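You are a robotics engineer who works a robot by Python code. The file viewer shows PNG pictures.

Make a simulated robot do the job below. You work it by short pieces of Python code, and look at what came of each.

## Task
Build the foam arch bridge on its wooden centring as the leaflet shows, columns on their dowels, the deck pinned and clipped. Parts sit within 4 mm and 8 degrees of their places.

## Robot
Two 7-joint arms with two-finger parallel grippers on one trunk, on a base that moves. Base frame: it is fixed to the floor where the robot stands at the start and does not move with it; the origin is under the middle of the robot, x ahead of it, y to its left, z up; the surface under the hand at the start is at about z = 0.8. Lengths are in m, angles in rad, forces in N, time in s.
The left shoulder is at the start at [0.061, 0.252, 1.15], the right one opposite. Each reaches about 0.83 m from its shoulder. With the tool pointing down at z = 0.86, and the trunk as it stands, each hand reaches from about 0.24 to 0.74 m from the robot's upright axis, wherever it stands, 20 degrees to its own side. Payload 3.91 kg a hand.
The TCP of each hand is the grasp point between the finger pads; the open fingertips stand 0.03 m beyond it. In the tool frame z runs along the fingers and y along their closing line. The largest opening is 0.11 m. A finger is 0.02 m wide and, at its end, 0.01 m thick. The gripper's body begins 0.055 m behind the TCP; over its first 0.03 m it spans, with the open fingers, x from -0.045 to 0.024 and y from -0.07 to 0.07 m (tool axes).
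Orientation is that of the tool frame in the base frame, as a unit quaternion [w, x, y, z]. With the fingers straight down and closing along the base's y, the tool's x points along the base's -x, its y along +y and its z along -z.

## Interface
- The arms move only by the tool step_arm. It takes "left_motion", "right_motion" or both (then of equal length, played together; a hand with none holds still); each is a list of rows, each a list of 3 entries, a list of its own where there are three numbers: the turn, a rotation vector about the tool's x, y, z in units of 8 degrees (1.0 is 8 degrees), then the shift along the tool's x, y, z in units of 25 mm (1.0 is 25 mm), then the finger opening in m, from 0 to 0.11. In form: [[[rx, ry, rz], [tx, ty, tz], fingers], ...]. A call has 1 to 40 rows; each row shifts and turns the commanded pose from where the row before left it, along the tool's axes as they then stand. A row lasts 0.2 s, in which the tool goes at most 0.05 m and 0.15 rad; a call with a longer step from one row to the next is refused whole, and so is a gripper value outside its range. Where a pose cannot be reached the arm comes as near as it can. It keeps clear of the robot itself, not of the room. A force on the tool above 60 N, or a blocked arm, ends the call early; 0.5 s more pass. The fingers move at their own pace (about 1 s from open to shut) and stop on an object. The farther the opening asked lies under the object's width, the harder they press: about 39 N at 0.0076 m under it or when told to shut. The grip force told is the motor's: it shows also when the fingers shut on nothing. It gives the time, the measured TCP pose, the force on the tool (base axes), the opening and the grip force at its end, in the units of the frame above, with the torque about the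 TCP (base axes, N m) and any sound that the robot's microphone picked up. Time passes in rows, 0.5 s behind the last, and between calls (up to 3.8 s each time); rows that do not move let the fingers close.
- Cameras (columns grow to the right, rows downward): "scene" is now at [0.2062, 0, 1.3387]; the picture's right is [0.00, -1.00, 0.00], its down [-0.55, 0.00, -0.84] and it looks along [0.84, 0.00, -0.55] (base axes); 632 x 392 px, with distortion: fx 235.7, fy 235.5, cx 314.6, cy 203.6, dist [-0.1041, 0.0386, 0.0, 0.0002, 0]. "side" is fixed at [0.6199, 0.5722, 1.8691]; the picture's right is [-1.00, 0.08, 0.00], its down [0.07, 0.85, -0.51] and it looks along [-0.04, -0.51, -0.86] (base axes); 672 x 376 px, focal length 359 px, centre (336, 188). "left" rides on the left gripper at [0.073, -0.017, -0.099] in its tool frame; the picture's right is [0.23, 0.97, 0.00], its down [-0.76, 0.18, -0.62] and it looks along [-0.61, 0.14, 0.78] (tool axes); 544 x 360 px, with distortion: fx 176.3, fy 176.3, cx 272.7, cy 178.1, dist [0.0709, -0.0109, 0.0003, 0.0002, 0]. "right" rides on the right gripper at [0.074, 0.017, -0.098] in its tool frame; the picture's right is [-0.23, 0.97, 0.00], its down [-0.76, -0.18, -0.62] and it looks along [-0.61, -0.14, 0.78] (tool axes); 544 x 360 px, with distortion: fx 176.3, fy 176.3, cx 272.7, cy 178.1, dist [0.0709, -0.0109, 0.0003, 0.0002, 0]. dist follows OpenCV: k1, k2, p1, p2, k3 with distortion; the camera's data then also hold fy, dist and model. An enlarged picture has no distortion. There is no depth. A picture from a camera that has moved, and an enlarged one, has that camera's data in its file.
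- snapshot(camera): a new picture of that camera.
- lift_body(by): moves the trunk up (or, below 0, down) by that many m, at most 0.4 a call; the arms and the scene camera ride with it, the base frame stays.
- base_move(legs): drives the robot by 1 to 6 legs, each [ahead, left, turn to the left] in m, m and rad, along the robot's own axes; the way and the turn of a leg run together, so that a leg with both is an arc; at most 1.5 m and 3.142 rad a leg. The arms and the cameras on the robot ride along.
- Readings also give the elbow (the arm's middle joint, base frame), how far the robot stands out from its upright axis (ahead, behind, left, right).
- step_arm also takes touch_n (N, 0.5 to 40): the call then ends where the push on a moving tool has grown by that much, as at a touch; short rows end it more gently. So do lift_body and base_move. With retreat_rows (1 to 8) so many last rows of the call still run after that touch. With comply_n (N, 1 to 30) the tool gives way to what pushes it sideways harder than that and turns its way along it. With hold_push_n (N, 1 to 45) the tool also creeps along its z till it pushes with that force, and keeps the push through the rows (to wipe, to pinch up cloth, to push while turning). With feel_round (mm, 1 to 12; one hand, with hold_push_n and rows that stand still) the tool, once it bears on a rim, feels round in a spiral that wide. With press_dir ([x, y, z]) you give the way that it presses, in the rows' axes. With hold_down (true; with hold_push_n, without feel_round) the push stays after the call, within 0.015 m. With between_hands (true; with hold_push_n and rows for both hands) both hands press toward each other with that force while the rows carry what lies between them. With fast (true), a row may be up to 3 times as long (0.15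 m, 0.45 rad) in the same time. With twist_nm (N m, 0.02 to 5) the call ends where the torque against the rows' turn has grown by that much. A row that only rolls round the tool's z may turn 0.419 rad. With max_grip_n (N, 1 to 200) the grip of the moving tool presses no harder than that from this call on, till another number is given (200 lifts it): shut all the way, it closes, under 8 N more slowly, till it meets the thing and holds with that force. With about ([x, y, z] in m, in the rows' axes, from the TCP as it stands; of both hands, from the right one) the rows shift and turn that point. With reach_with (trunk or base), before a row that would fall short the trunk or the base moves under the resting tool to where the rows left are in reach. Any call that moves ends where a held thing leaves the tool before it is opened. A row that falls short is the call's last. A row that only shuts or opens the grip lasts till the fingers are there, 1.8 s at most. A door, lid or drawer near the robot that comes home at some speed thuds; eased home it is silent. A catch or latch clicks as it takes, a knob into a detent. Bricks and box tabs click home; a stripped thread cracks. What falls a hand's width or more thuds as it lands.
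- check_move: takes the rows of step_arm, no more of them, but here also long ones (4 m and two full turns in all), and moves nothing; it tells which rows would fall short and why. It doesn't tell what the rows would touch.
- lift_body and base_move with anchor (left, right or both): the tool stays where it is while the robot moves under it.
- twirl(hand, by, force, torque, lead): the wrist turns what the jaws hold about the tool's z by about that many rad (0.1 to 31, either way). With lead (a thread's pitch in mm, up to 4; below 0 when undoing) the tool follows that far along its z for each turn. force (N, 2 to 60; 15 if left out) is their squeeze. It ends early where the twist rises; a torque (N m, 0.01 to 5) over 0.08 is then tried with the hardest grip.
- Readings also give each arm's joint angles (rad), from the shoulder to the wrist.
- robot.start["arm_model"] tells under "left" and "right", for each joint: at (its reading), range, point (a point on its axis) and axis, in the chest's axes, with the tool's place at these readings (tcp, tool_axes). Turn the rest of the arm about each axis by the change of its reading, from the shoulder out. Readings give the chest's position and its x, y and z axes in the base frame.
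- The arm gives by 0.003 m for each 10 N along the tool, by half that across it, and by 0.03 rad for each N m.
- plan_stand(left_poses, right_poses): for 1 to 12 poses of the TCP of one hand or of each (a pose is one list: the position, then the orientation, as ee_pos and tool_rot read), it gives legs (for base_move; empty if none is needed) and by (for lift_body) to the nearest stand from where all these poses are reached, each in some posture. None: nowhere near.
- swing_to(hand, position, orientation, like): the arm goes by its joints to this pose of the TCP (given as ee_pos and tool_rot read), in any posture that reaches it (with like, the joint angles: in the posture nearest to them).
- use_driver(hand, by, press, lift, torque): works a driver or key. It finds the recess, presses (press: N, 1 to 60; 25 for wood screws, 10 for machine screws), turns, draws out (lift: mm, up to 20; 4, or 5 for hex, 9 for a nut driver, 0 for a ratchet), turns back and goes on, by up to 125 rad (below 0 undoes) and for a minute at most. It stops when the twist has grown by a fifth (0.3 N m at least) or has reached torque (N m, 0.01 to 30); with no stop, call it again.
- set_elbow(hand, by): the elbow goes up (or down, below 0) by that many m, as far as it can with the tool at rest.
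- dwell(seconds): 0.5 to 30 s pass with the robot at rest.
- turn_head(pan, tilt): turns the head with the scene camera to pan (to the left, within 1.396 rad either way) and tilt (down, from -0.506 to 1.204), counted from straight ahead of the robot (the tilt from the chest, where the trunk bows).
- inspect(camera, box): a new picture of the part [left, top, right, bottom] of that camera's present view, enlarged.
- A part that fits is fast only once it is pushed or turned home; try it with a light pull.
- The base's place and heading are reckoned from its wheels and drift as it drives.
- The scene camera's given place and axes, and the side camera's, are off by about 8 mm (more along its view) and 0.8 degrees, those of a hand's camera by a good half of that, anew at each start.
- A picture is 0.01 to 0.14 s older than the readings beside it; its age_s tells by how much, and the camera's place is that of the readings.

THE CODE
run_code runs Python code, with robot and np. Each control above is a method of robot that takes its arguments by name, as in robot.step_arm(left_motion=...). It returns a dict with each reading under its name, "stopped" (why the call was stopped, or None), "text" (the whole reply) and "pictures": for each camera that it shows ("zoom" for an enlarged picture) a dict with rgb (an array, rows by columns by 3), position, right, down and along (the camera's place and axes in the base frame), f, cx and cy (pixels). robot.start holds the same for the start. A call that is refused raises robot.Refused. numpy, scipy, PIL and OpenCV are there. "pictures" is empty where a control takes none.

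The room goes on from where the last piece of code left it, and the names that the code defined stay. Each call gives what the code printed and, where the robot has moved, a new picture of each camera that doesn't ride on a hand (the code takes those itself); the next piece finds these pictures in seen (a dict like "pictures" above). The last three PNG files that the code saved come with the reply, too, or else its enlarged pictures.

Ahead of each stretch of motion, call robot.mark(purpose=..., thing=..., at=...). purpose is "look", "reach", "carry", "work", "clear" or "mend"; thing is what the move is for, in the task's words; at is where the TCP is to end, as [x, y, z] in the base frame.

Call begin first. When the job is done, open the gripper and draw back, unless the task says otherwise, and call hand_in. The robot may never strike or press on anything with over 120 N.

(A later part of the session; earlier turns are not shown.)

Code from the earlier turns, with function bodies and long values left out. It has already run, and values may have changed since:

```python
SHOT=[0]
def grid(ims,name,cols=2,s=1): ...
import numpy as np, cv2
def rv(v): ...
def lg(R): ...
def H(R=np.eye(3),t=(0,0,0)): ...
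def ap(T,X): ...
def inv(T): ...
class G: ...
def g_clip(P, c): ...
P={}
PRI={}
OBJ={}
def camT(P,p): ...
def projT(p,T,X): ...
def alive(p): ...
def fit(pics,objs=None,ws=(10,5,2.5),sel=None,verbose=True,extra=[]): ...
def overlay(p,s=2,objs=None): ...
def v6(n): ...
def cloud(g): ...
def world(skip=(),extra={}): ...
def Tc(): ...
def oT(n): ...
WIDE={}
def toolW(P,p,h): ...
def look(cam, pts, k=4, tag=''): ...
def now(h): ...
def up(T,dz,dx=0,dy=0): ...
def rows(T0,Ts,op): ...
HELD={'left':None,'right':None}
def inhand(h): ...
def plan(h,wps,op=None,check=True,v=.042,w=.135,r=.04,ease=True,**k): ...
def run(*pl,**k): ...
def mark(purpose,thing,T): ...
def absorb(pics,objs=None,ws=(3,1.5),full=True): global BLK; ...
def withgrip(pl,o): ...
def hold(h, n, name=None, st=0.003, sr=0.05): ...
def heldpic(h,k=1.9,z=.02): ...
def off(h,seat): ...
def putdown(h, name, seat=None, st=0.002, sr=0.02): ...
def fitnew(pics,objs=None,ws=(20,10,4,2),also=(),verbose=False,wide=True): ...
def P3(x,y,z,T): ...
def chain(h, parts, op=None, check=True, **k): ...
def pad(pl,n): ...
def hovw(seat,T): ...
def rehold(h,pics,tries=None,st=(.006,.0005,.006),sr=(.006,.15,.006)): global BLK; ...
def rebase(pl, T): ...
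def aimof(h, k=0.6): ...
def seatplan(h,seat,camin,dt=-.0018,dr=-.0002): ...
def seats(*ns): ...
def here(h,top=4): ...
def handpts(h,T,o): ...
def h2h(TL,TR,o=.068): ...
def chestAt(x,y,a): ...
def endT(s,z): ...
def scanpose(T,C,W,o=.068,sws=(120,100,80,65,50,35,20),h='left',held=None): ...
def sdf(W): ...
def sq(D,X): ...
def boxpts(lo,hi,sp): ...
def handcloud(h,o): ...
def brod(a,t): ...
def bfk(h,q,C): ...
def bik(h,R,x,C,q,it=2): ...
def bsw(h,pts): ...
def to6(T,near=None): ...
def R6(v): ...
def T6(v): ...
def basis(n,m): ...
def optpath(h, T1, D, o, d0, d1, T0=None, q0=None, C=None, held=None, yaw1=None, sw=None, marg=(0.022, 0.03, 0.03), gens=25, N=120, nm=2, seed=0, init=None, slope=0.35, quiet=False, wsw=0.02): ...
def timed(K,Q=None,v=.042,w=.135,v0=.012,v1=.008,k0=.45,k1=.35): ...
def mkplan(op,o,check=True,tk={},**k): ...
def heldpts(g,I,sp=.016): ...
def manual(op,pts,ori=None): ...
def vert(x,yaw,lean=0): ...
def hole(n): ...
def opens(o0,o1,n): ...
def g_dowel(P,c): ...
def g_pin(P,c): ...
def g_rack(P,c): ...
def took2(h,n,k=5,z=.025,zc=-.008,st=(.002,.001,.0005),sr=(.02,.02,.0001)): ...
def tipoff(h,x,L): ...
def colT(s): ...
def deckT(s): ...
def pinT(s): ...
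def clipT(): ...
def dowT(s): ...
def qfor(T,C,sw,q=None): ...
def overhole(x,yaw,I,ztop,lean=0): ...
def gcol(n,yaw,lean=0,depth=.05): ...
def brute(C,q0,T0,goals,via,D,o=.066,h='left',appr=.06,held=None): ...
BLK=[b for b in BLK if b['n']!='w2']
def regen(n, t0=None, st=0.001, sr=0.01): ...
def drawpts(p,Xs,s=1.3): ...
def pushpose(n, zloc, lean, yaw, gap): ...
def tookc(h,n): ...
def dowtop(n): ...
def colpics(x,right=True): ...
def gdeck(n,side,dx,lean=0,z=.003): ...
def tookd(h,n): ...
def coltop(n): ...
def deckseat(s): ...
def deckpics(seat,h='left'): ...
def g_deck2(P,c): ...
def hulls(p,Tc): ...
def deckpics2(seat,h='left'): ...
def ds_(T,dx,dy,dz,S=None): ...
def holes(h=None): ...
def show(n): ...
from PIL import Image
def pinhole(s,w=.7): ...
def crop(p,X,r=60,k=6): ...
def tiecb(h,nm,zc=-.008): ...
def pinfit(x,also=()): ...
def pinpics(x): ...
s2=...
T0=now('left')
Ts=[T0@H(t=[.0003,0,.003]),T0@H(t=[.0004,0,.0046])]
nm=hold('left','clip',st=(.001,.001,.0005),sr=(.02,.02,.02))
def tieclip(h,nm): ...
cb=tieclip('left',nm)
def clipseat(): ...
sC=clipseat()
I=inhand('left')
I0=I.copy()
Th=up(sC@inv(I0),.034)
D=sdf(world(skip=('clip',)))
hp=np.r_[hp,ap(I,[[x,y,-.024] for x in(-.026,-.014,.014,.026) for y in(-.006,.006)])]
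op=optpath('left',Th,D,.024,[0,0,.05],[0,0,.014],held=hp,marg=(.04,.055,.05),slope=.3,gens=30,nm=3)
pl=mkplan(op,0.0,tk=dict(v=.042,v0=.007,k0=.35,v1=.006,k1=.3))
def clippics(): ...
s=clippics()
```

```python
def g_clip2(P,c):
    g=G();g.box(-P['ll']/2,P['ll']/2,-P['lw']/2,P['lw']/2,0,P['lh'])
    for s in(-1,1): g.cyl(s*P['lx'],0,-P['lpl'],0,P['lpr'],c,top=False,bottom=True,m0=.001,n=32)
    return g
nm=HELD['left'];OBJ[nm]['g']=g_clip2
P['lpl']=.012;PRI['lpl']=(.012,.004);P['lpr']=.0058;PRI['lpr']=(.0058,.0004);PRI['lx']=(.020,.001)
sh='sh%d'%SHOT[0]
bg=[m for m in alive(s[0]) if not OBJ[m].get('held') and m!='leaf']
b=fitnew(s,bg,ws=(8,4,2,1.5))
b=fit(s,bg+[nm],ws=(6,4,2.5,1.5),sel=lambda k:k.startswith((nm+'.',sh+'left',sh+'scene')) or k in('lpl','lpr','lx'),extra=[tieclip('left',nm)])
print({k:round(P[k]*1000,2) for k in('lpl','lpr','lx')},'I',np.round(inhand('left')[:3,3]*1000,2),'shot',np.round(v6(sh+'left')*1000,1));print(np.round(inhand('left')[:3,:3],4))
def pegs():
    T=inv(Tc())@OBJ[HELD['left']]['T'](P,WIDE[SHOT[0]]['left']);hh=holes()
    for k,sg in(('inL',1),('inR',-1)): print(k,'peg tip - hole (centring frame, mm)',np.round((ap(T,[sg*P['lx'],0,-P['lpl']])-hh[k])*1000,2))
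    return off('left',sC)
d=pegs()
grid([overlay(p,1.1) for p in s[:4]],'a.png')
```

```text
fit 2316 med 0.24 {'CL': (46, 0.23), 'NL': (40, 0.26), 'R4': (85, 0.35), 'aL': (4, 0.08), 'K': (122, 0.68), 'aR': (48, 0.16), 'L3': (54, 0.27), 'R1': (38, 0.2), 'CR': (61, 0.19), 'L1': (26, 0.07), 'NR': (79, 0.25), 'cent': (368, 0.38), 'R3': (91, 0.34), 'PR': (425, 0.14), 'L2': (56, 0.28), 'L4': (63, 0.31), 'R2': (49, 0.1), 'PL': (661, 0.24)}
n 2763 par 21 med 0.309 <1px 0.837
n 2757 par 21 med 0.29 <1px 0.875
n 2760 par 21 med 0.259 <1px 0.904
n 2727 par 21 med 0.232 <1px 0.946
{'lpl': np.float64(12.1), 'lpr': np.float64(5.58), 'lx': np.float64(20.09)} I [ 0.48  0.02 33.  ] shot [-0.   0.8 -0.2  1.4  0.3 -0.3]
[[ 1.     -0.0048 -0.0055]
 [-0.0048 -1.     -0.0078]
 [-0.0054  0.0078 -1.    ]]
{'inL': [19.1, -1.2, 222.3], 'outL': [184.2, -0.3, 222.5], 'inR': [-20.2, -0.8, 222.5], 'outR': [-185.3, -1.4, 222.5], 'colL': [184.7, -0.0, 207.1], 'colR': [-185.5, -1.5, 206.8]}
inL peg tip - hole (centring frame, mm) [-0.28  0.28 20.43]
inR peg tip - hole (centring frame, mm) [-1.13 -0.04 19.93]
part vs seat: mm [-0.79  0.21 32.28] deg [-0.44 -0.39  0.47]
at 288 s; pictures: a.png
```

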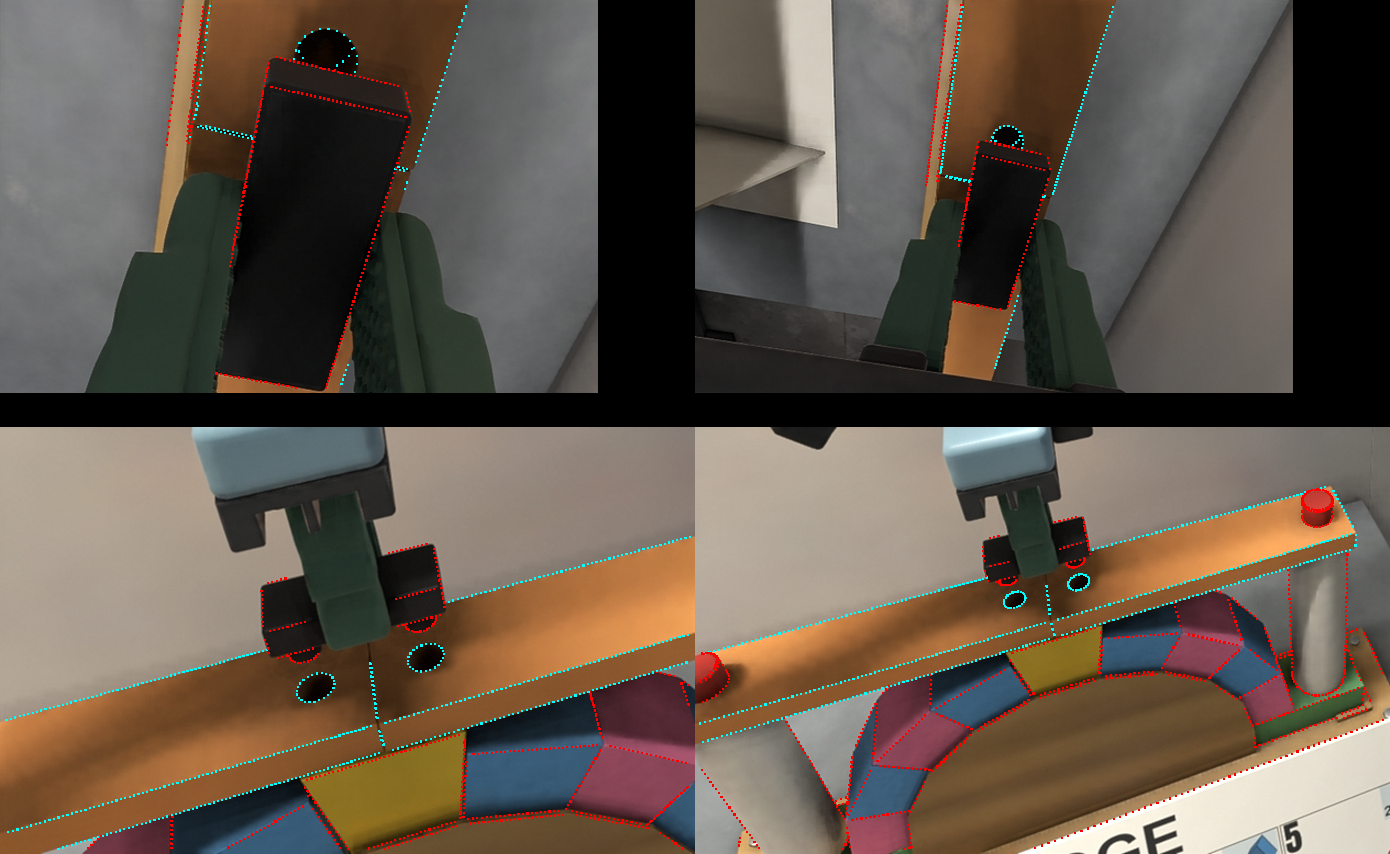

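```python
absorb(s);sC=clipseat();I=inhand('left');d=pegs()
T0=now('left');T1=up(sC@inv(I),.0165)
print(np.round((T1[:3,3]-T0[:3,3])*1000,2),np.round(np.degrees(lg((inv(T0)@T1)[:3,:3])),2))
pl=plan('left',[T1],op=0.0,v=.005)
r=run(pl,touch_n=4)
def clipfit(also=()):
    s=clippics();nm=HELD['left'];sh='sh%d'%SHOT[0]
    bg=[m for m in alive(s[0]) if not OBJ[m].get('held') and m!='leaf']
    fitnew(s,bg+[nm],ws=(6,3,1.5),also=also)
    print('shot',np.round(v6(sh+'left')*1000,1));pegs()
    grid([overlay(p,1.1) for p in s[:4]],'a.png');return s
s=clipfit()
```

```text
n 229742 par 1602 med 0.173 <1px 0.965
n 229702 par 1602 med 0.17 <1px 0.963
{'inL': [19.1, -1.2, 222.3], 'outL': [184.3, -0.3, 222.5], 'inR': [-20.2, -0.8, 222.5], 'outR': [-185.4, -1.4, 222.5], 'colL': [184.7, -0.0, 207.1], 'colR': [-185.5, -1.5, 206.8]}
{'inL': [19.1, -1.2, 222.3], 'outL': [184.3, -0.3, 222.5], 'inR': [-20.2, -0.8, 222.5], 'outR': [-185.4, -1.4, 222.5], 'colL': [184.7, -0.0, 207.1], 'colR': [-185.5, -1.5, 206.8]}
inL peg tip - hole (centring frame, mm) [-0.26  0.31 20.45]
inR peg tip - hole (centring frame, mm) [-1.09 -0.01 19.91]
part vs seat: mm [-0.77  0.25 32.37] deg [-0.51 -0.46  0.46]
[  0.5    1.06 -15.87] [ 0.51 -0.46  0.46]
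left 5 rows; ik err 0.0000, limit margin 0.46 (J6 row 0), max dq 0.01, swivel [86, 86, 86, 86, 86] 86 q [ 1.75  0.68 -1.65  1.68  1.63 -1.52 -0.2 ]
    held/PR 4@4, held/PL 4@4, tip/PR 19@4, tip/PL 19@4, held/K 20@4, held/L4 32@4
    every row is in reach
left t 289.1 at [ 0.7074 -0.2067  1.0743] F [0.9, -0.3, 0.0] M [-0.02, 0.0, -0.02] open 0.023 grip 39.2 q [ 1.75  0.68 -1.65  1.68  1.62 -1.52 -0.19] sw 86
["left joints allow a turn about the tool's z of: [2.793, -3.142]", 'stops so far: 1']
   off aim (tool mm, deg) [-0.2 -0.  -0.4] [-0.31 -0.07 -0.08]
fit 2566 med 0.24 {'CL': (46, 0.18), 'NL': (41, 0.29), 'R4': (86, 0.36), 'CR': (59, 0.17), 'L2': (56, 0.26), 'aL': (4, 0.07), 'L3': (54, 0.29), 'PL': (589, 0.22), 'NR': (79, 0.19), 'L1': (26, 0.07), 'cent': (363, 0.33), 'aR': (48, 0.17), 'PR': (368, 0.12), 'L4': (63, 0.26), 'K': (121, 0.58), 'cliph': (385, 0.39), 'R1': (38, 0.22), 'R3': (91, 0.31), 'R2': (49, 0.16)}
shot [ 0.2  0.7  0.3  1.4 -0.4 -0.8]
{'inL': [19.1, -1.2, 222.3], 'outL': [184.3, -0.3, 222.5], 'inR': [-20.2, -0.8, 222.5], 'outR': [-185.4, -1.4, 222.5], 'colL': [184.7, -0.0, 207.1], 'colR': [-185.5, -1.5, 206.8]}
inL peg tip - hole (centring frame, mm) [ 0.35 -0.79  4.51]
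inR peg tip - hole (centring frame, mm) [-0.48 -0.87  4.36]
part vs seat: mm [-0.04 -0.79 16.63] deg [-0.22  0.09  0.13]
at 289 s; pictures: scene, side, a.png
```

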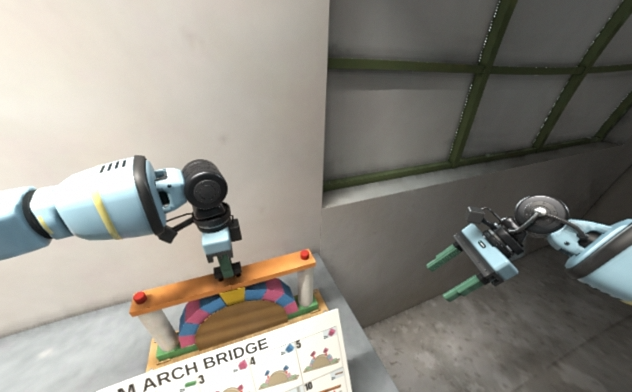

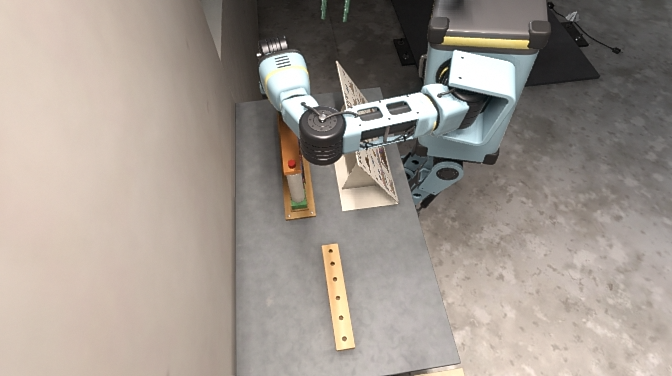

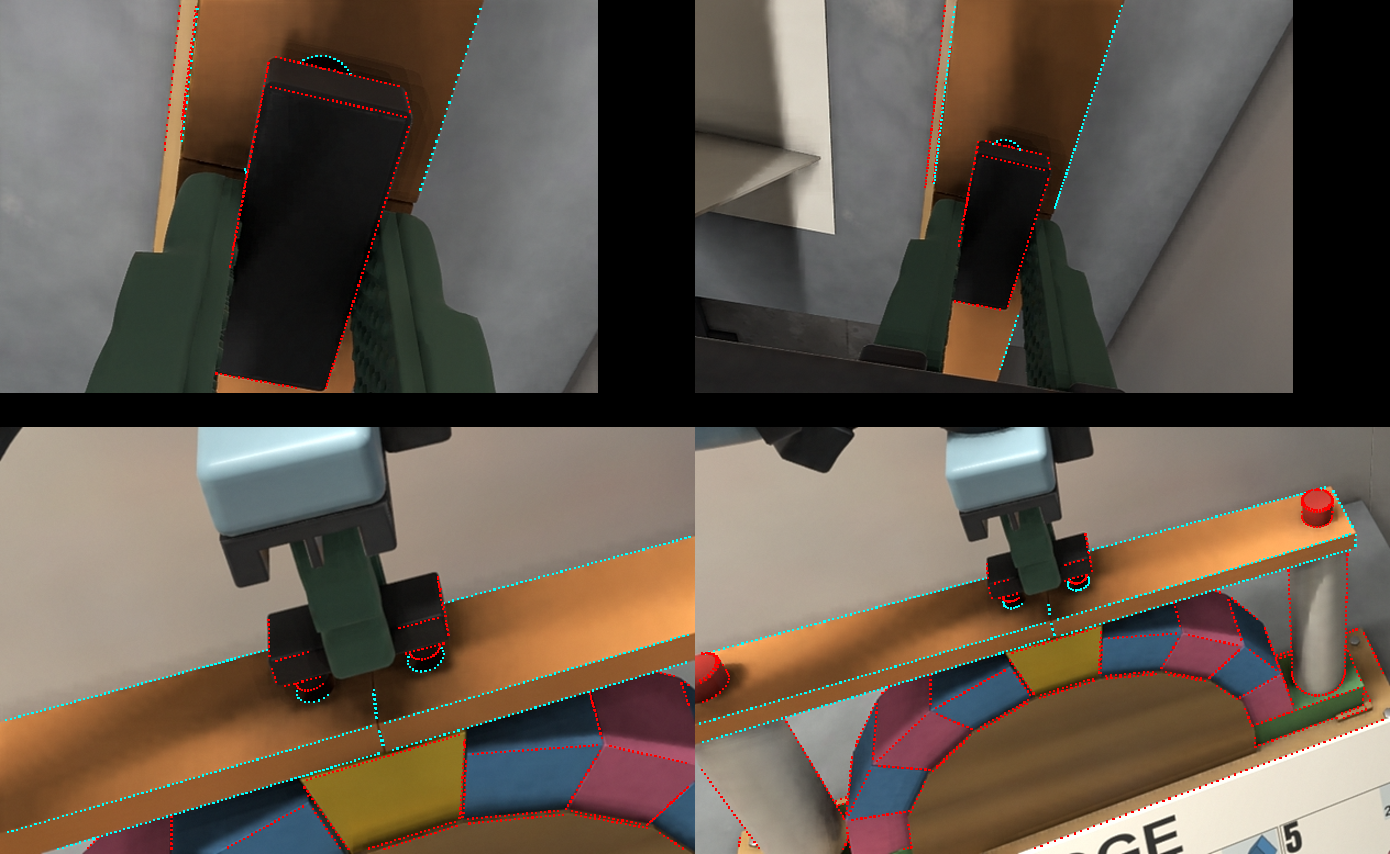

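```python
T0=now('left')
Ts=[up(T0,-z,-x,0) for z,x in((.001,.0005),(.003,.0006),(.0055,.0006),(.008,.0006),(.0105,.0006))]
pl=dict(h='left',rows=rows(T0,Ts,0.0),Ts=Ts,T=Ts[-1])
mark('work','black clip',sC@inv(I))
r=run(pl,touch_n=4)
for n in('PL','PR','K'): regen(n,st=.0006,sr=.004)
s=clipfit(also=('PL','PR','K'));seats('PL','PR','K')
```

```text
left t 290.5 at [ 0.706  -0.2056  1.0625] F [-0.1, -0.6, 0.4] M [0.02, -0.03, -0.02] open 0.023 grip 38.5 q [ 1.73  0.68 -1.66  1.69  1.6  -1.5  -0.19] sw 86
["left joints allow a turn about the tool's z of: [2.793, -3.142]", 'stops so far: 1']
   off aim (tool mm, deg) [ 0.9 -1.5  1. ] [-0.24  0.01  0.05]
fit 2362 med 0.20 {'CL': (46, 0.12), 'NL': (39, 0.26), 'R4': (85, 0.61), 'CR': (60, 0.14), 'L2': (56, 0.24), 'aL': (4, 0.11), 'L3': (54, 0.26), 'PL': (521, 0.2), 'NR': (79, 0.26), 'L1': (26, 0.07), 'cent': (352, 0.24), 'aR': (48, 0.16), 'PR': (313, 0.07), 'L4': (63, 0.32), 'K': (118, 0.14), 'cliph': (320, 0.33), 'R1': (38, 0.13), 'R3': (91, 0.34), 'R2': (49, 0.14)}
shot [-0.4  0.9  0.7  1.9 -0.4 -0.7]
{'inL': [19.3, -0.9, 222.4], 'outL': [184.4, -0.5, 222.2], 'inR': [-20.3, -0.8, 222.3], 'outR': [-185.5, -1.4, 222.2], 'colL': [184.7, -0.0, 207.1], 'colR': [-185.5, -1.5, 206.8]}
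inL peg tip - hole (centring frame, mm) [ 0.69  0.02 -7.83]
inR peg tip - hole (centring frame, mm) [ 0.11  0.23 -7.56]
part vs seat: mm [0.46 0.31 4.46] deg [-0.35  0.11  0.12]
PL [-0.1 -0.7  0.4] [-0.1  0.1 -0. ] | PR [0.1 0.3 0.4] [0.1 0.  0. ] | K [-0.2  0.4  0.8] [-0.3 -0.  -0. ] |
at 291 s; pictures: scene, side, a.png
```

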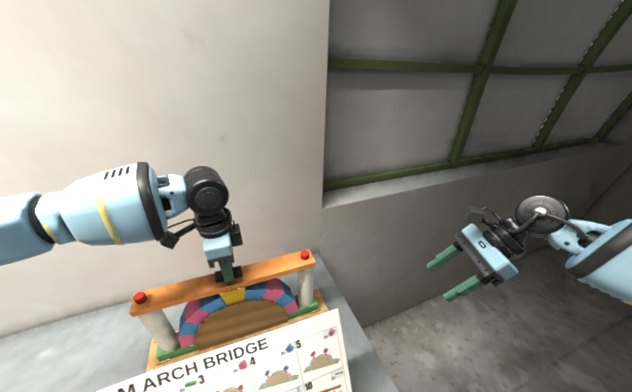

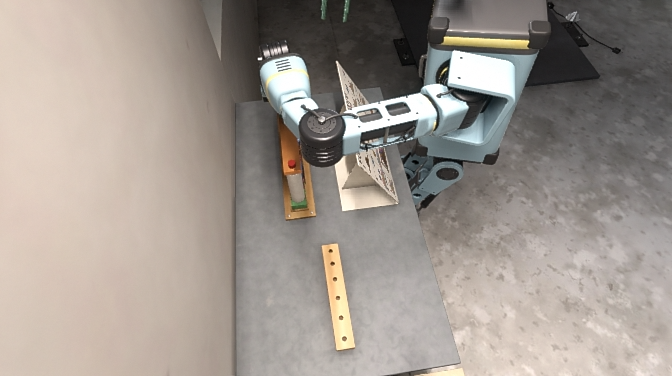

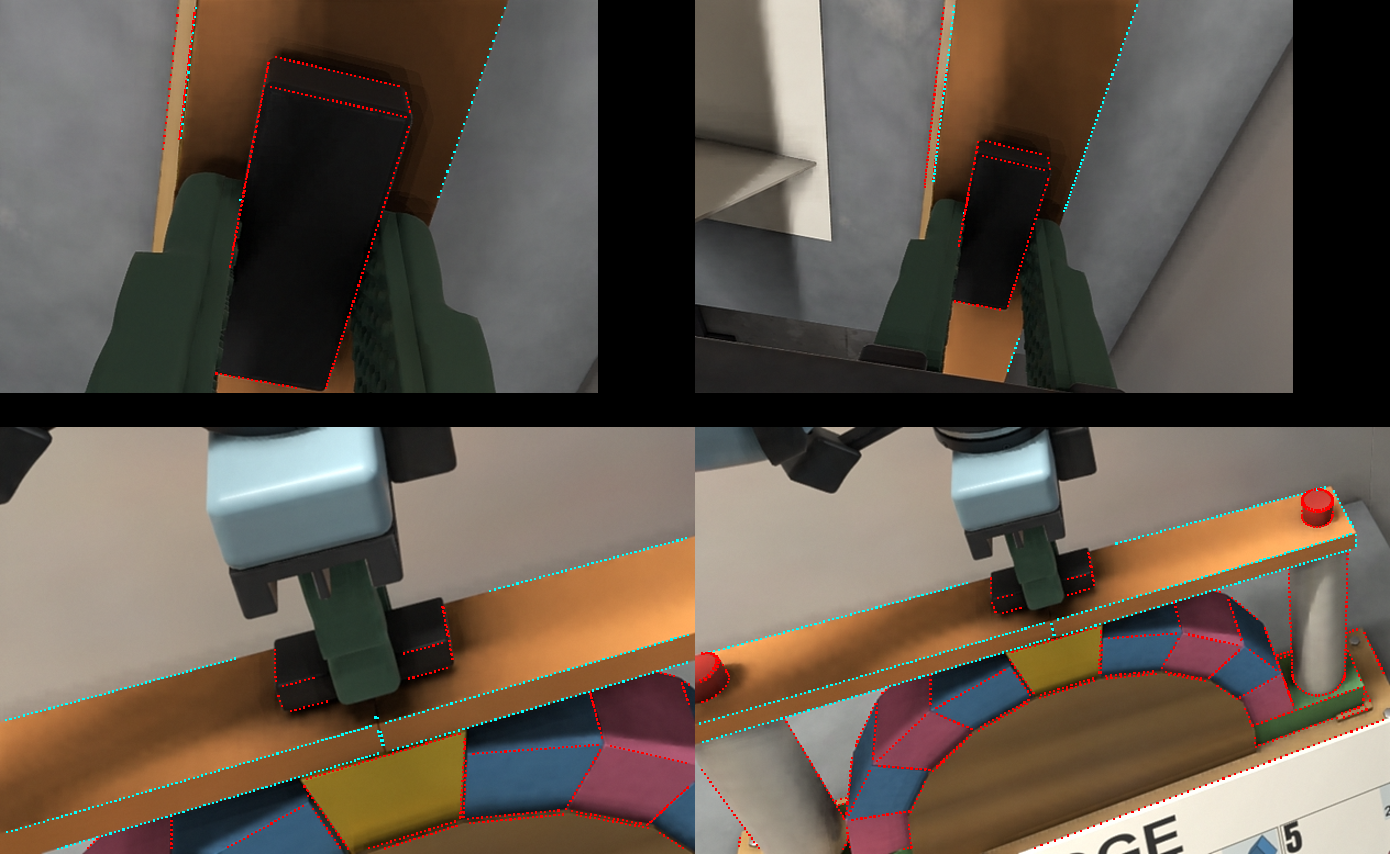

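```python
T0=now('left')
Ts=[up(T0,-z,0,-.0002) for z in(.002,.004,.0056,.007,.0082)]
pl=dict(h='left',rows=rows(T0,Ts,0.0)+[[[0,0,0],[0,0,0],0.0]]*2,Ts=Ts,T=Ts[-1])
r=run(pl,touch_n=15)
s=clipfit(also=('PL','PR','K'));seats('PL','PR','K');print(r['text'])
```

```text
left t 292.1 at [ 0.7069 -0.2067  1.0579] F [-0.6, 0.1, 6.5] M [0.16, 0.01, 0.03] open 0.023 grip 39.2 q [ 1.72  0.68 -1.66  1.68  1.6  -1.5  -0.19] sw 86
["left joints allow a turn about the tool's z of: [2.793, -3.142]", 'stops so far: 1']
   off aim (tool mm, deg) [-0.5 -0.1 -4.3] [-0.17  0.31  0.05]
fit 2336 med 0.22 {'CL': (46, 0.16), 'NL': (39, 0.38), 'R4': (86, 0.42), 'CR': (61, 0.2), 'L2': (56, 0.21), 'aL': (4, 0.13), 'L3': (52, 0.28), 'PL': (514, 0.2), 'NR': (77, 0.2), 'L1': (26, 0.09), 'cent': (348, 0.26), 'aR': (48, 0.22), 'PR': (311, 0.1), 'L4': (59, 0.33), 'K': (117, 0.15), 'cliph': (323, 0.3), 'R1': (38, 0.16), 'R3': (87, 0.38), 'R2': (44, 0.25)}
shot [-0.3  0.8  0.5  1.5 -0.4 -0.8]
{'inL': [19.3, -1.1, 222.2], 'outL': [184.4, -0.5, 222.1], 'inR': [-20.4, -0.9, 222.3], 'outR': [-185.5, -1.3, 222.2], 'colL': [184.7, -0.0, 207.1], 'colR': [-185.5, -1.5, 206.8]}
inL peg tip - hole (centring frame, mm) [ -0.    -0.59 -11.93]
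inR peg tip - hole (centring frame, mm) [ -0.55  -0.46 -12.17]
part vs seat: mm [-0.29 -0.43  0.01] deg [-0.43 -0.18  0.12]
PL [-0.1 -0.8  0.3] [-0.1  0.  -0. ] | PR [0.2 0.3 0.4] [ 0.1  0.  -0. ] | K [-0.2  0.3  0.6] [-0.3 -0.  -0. ] | 
t: 292.1
left_ee_pos: [0.7065, -0.2066, 1.0583]
left_tool_rot: [0.001, 0.691, 0.722, -0.001]
left_ft_force: [-0.6, 0.1, 6.5]
left_mean force: [-0.43, 0.26, 6.59]
left_moment: [0.16, 0.01, 0.03]
left_opening: 0.023
left_grip_force: 39.2
left_joint angles: [1.724, 0.677, -1.658, 1.679, 1.595, -1.501, -0.192]
left_elbow: [0.6077, 0.0831, 1.2689]
right_ee_pos: [0.5175, -0.6416, 1.0821]
right_tool_rot: [-0.202, 0.754, 0.564, 0.271]
right_ft_force: [0.6, 0.5, -0.5]
right_mean force: [-0.09, 0.12, -0.05]
right_moment: [-0.04, 0.01, 0.06]
right_opening: 0.068
right_grip_force: 0.0
right_joint angles: [1.251, 1.1, -1.094, 1.716, -1.141, 1.344, -1.1]
right_elbow: [0.179, -0.7979, 1.2004]
left joints allow a turn about the tool's z of: [2.793, -3.142]
trunk travel left (down, up): [-0.515, -0.001]
robot x, y, heading: [0.2028, -0.2335, -0.335]
stands out: [0.531, 0.28, 0.506, 0.611]
chest position: [0.1804, -0.2297, 1.2633]
chest axes: [[0.938, -0.3267, -0.1156], [0.3289, 0.9444, 0.0001], [0.1091, -0.0382, 0.9933]]
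head pan, tilt: [0.0, 0.578]
stops so far: 1
at 292 s; pictures: scene, side, a.png
```

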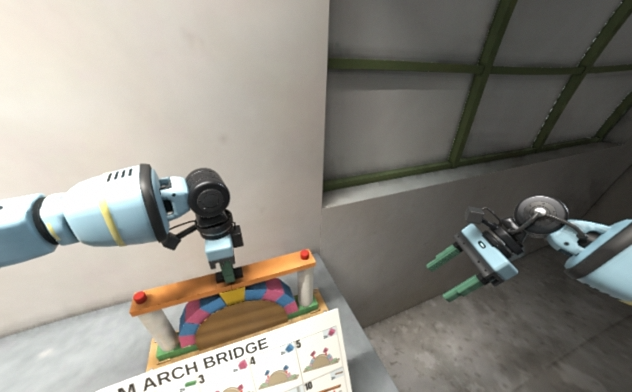

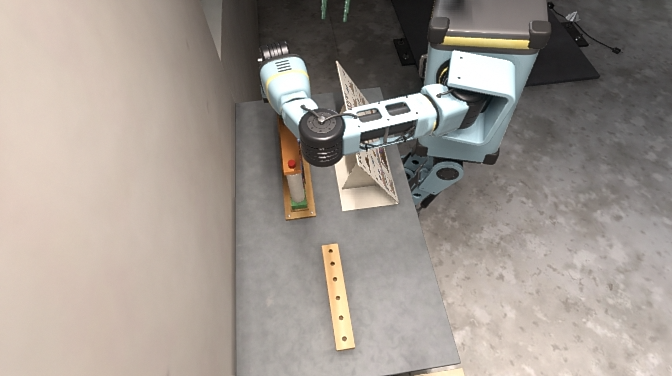

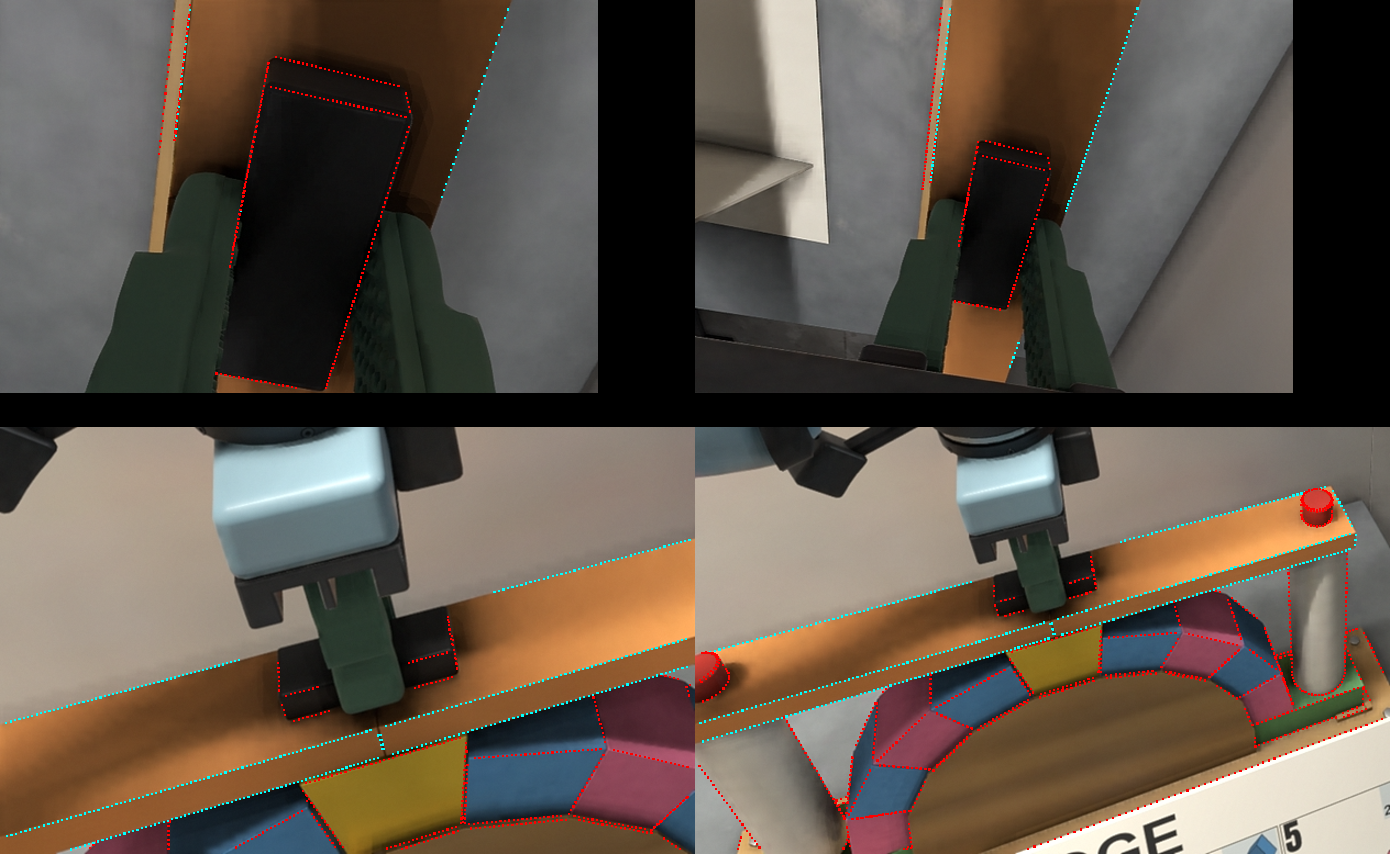

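```python
absorb(s)
putdown('left','CP',clipT(),st=.002,sr=.02)
mark('clear','black clip',now('left'))
r=run(dict(h='left',rows=[[[0,0,0],[0,0,-.0035/.025],0.0],[[0,0,0],[0,0,0],.045]]))
s=clippics();b=fitnew(s,[m for m in alive(s[0]) if m!='leaf'],ws=(8,4,2,1.5),also=('CP','PL','PR'))
seats('CP','PL','PR');print(np.round((inv(Tc())@oT('CP'))[:3,3]*1000,1));hh=holes()
grid([overlay(p,1.1) for p in s[:4]],'a.png')
D=sdf(world())
Tend=vert([.62,.12,1.10],93)
op=optpath('left',Tend,D,.045,[0,0,.032],[0,0,0.0],marg=(.05,.06,.06),slope=.4,nm=2,gens=25)
pl=mkplan(op,.045,held=None)
print(np.round([T[:3,3] for T in pl['Ts']],3))
```

```text
n 232125 par 1632 med 0.173 <1px 0.965
n 232097 par 1632 med 0.17 <1px 0.963
left t 292.9 at [ 0.7076 -0.2071  1.0577] F [-0.2, 0.3, -0.1] M [0.0, 0.01, 0.02] open 0.0447 grip 0.1 q [ 1.72  0.67 -1.66  1.67  1.6  -1.51 -0.19] sw 86
["left joints allow a turn about the tool's z of: [2.793, -3.142]", 'stops so far: 1']
fit 2492 med 0.17 {'CL': (45, 0.11), 'NL': (40, 0.26), 'R4': (85, 0.4), 'CR': (64, 0.11), 'CP': (402, 0.23), 'L2': (56, 0.23), 'aL': (3, 0.08), 'L3': (53, 0.28), 'PL': (525, 0.1), 'NR': (80, 0.21), 'L1': (26, 0.08), 'cent': (340, 0.31), 'aR': (48, 0.11), 'PR': (367, 0.08), 'L4': (63, 0.32), 'K': (117, 0.2), 'R1': (38, 0.08), 'R3': (91, 0.29), 'R2': (49, 0.11)}
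CP [-0.5 -1.2  1.9] [-0.4 -1.6 -0.6] | PL [-0.7 -0.6  0.4] [-0.  -0.1  0.1] | PR [0.6 0.5 0.3] [0.1 0.1 0.1] | 
[ -0.5  -1.2 223.5]
{'inL': [18.7, -1.1, 222.1], 'outL': [183.8, -0.2, 222.5], 'inR': [-20.9, -0.9, 222.3], 'outR': [-186.0, -1.7, 221.9], 'colL': [184.7, -0.0, 207.1], 'colR': [-185.5, -1.5, 206.8]}
cost 10.9 {'pen': 0.0, 'rows': 9.42, 'len': 0.38, 'turn': 0.02, 'sw': 97.53, 'mg': 0.25, 'arm': 109.95, 'armend': 226.0, 'body': 70.62} q [ 1.9   1.67 -1.57  2.14  1.67 -1.76 -0.7 ]
left 13 rows; ik err 0.0000, limit margin 0.25 (J6 row 12), max dq 0.12, swivel [86, 87, 89, 91, 94, 96, 97] 97 q [ 1.9   1.67 -1.57  2.14  1.67 -1.76 -0.7 ]
    tip/PR 10@0, tip/CP 11@0, tip/PL 11@0, tip/K 26@0, tip/R4 42@0, tip/L4 43@0
    every row is in reach
[[ 0.708 -0.207  1.072]
 [ 0.707 -0.204  1.094]
 [ 0.698 -0.173  1.105]
 [ 0.688 -0.134  1.112]
 [ 0.677 -0.095  1.117]
 [ 0.667 -0.056  1.122]
 [ 0.656 -0.016  1.125]
 [ 0.646  0.023  1.128]
 [ 0.637  0.057  1.129]
 [ 0.63   0.081  1.129]
 [ 0.626  0.099  1.13 ]
 [ 0.622  0.111  1.13 ]
 [ 0.62   0.12   1.13 ]]
at 293 s; pictures: scene, side, a.png
```

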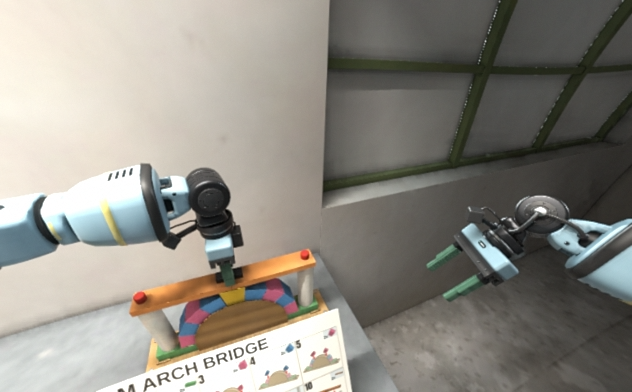

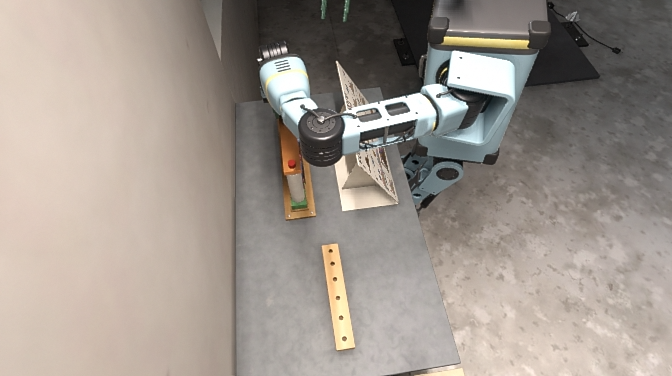

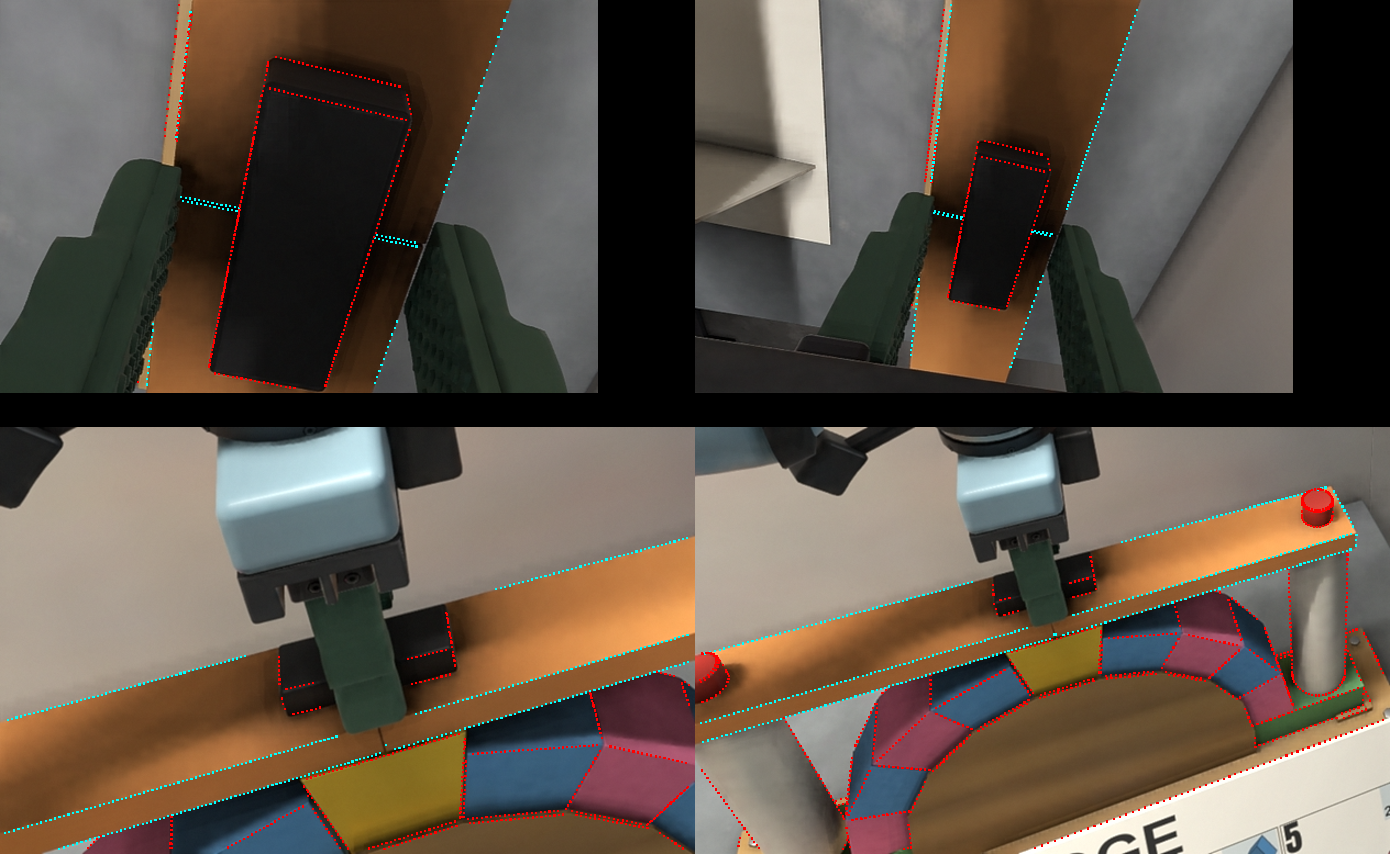

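```python
ps=[b['p'] for b in BLK if b['p'].get('shot',-1)==SHOT[0]-1];ps={p['id']:p for p in ps};print([(p['id'],p['cam'],p.get('f')) for p in ps.values()])
import cv2
def rect(p,y,xs=(-.045,.045),zs=(.205,.245),k=12000):
    X,Z=np.meshgrid(np.arange(xs[1],xs[0],-1/k),np.arange(zs[1],zs[0],-1/k));W=ap(Tc(),np.c_[X.ravel(),np.full(X.size,y),Z.ravel()])
    u=projT(p,camT(P,p),W).astype(np.float32);im=cv2.remap(p['rgb'],u[:,0].reshape(X.shape),u[:,1].reshape(X.shape),cv2.INTER_CUBIC)
    im=(255*np.clip(im/255.*1.6,0,1)**.6).astype(np.uint8)
    for z in(.2223,.2363):
        j=int((zs[1]-z)*k);im[j,::6]=(0,255,255)
    return im
pa=max([p for p in ps.values() if p['cam']=='scene'],key=lambda p:p['f'])
Image.fromarray(np.concatenate([rect(pa,.011),rect(s[2],.011)],0)).save('a.png')
```

```text
[(1061, 'left', 709.9), (1062, 'left', 360.1), (1064, 'scene', 1313.1), (1065, 'scene', 752.0), (1067, 'side', 2141.9)]
at 293 s; pictures: a.png
```

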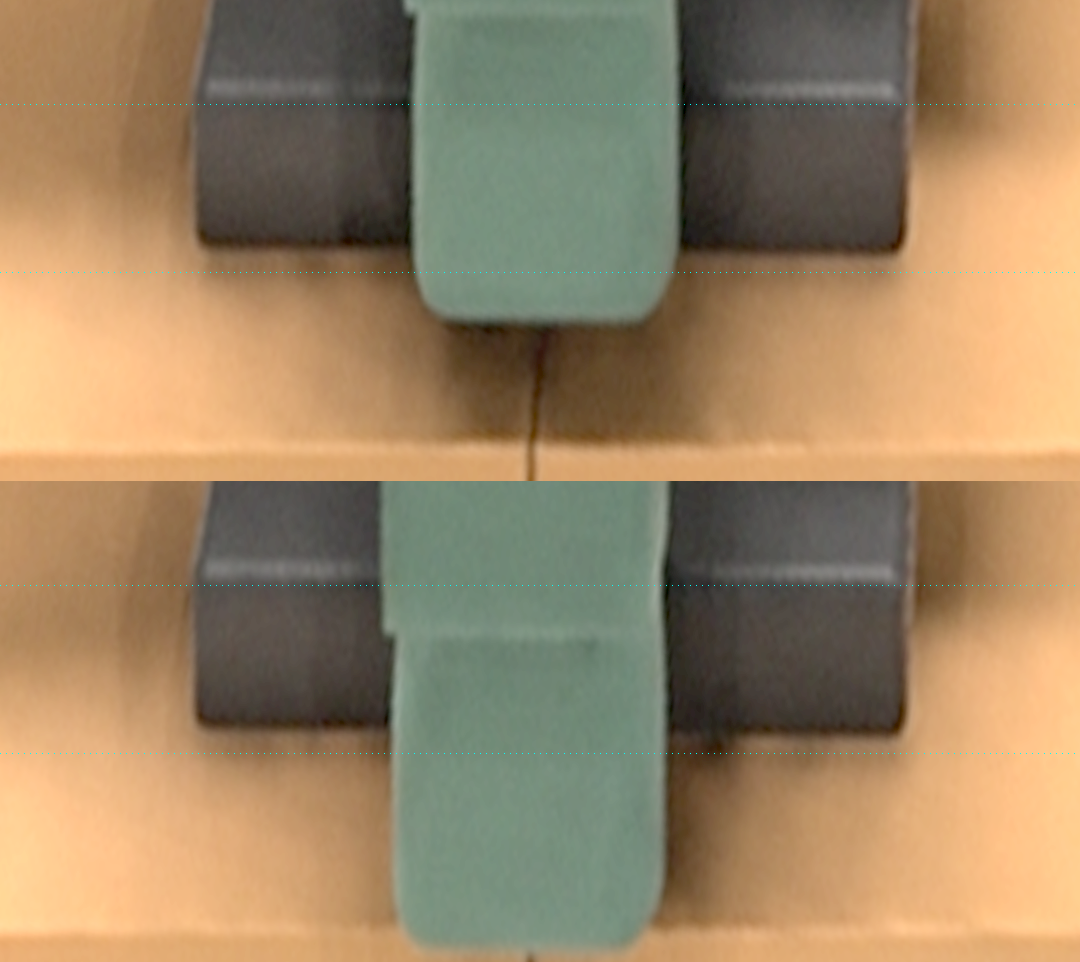

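```python
absorb(s)
mark('clear','finished bridge',Tend)
r=run(pl)
names=['aL','aR','L1','L2','L3','L4','R1','R2','R3','R4','K','CL','CR','PL','PR','NL','NR','CP']
for n in names: regen(n,st=.0015,sr=.015)
s=look('scene',[ap(Tc(),[x,0,z]) for x,z in((.16,.2),(.13,.07),(0,.19),(-.15,.19),(-.13,.07))],[5,5,6,6,6])+look('side',[ap(Tc(),[x,0,.17]) for x in(.18,.02,-.12)],[6,6,6])+look('left',[ap(Tc(),[.18,0,.2]),ap(Tc(),[.18,0,.04]),ap(Tc(),[0,0,.22])],[3,4,4])
b=fitnew(s,[m for m in alive(s[0]) if m!='leaf'],ws=(5,3,1.5),also=names)
seats(*names)
grid([overlay(p,1.1) for p in s[:6]],'a.png');grid([overlay(p,1.1) for p in s[6:]],'b.png')
```

```text
n 234671 par 1650 med 0.173 <1px 0.965
n 234650 par 1650 med 0.17 <1px 0.964
left t 295.8 at [0.6211 0.12   1.1286] F [0.3, -1.4, -0.7] M [-0.01, 0.04, 0.02] open 0.0447 grip 0.0 q [ 1.82  1.68 -1.5   2.14  1.67 -1.74 -0.71] sw 97
["left joints allow a turn about the tool's z of: [2.269, -3.665]", 'stops so far: 1']
   off aim (tool mm, deg) [-0.   1.1  1.4] [-0.21 -0.64  0.25]
fit 5946 med 0.13 {'CL': (322, 0.1), 'NL': (236, 0.24), 'R4': (182, 0.11), 'CR': (176, 0.11), 'CP': (267, 0.43), 'L2': (256, 0.25), 'aL': (231, 0.08), 'PL': (865, 0.06), 'L3': (204, 0.24), 'NR': (163, 0.24), 'L1': (135, 0.11), 'cent': (1218, 0.28), 'aR': (101, 0.09), 'L4': (148, 0.14), 'PR': (796, 0.06), 'K': (144, 0.11), 'R1': (118, 0.12), 'R3': (212, 0.15), 'R2': (172, 0.13)}
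aL [-0.   0.3  0.9] [-0.2  0.1 -0.3] | aR [0.3 0.7 0.8] [0.2 0.  0. ] | L1 [0.7 0.3 2.2] [0.1 0.  1.1] | L2 [1.  0.3 1.4] [ 0.  -0.8  0.4] | L3 [ 1.4 -0.5  0.5] [-0.5  0.3  0.2] | L4 [ 1.6 -0.4  0.9] [-1.6 -0.2 -0.1] | R1 [-0.7 -0.3  1. ] [ 0.2 -0.4 -0.3] | R2 [1.6 0.4 0.2] [-0.4 -0.4 -0.8] | R3 [0.8 0.2 0. ] [ 0.6 -0.2 -0.2] | R4 [ 0.9 -0.2  0.6] [ 0.7 -0.5 -0.5] | K [ 0.   0.1 -0. ] [-0.4 -0.1  0.1] | CL [-0.4  0.1  0.6] [ 0. -0. -0.] | CR [-0.6 -1.6  0.7] [ 0.1  0.  -0. ] | PL [-0.2 -0.7  0.6] [-0.4  0.   0. ] | PR [-0.   0.4  0.8] [ 0.3 -0.  -0. ] | NL [-0.  -0.  -0.2] [-0.3 -0.1 -0. ] | NR [-0.1  0.1 -0. ] [ 0.2 -0.2  0. ] | CP [-0.8 -1.4  1.1] [ 0.3 -0.3 -0.2] |
at 296 s; pictures: scene, side, a.png, b.png
```

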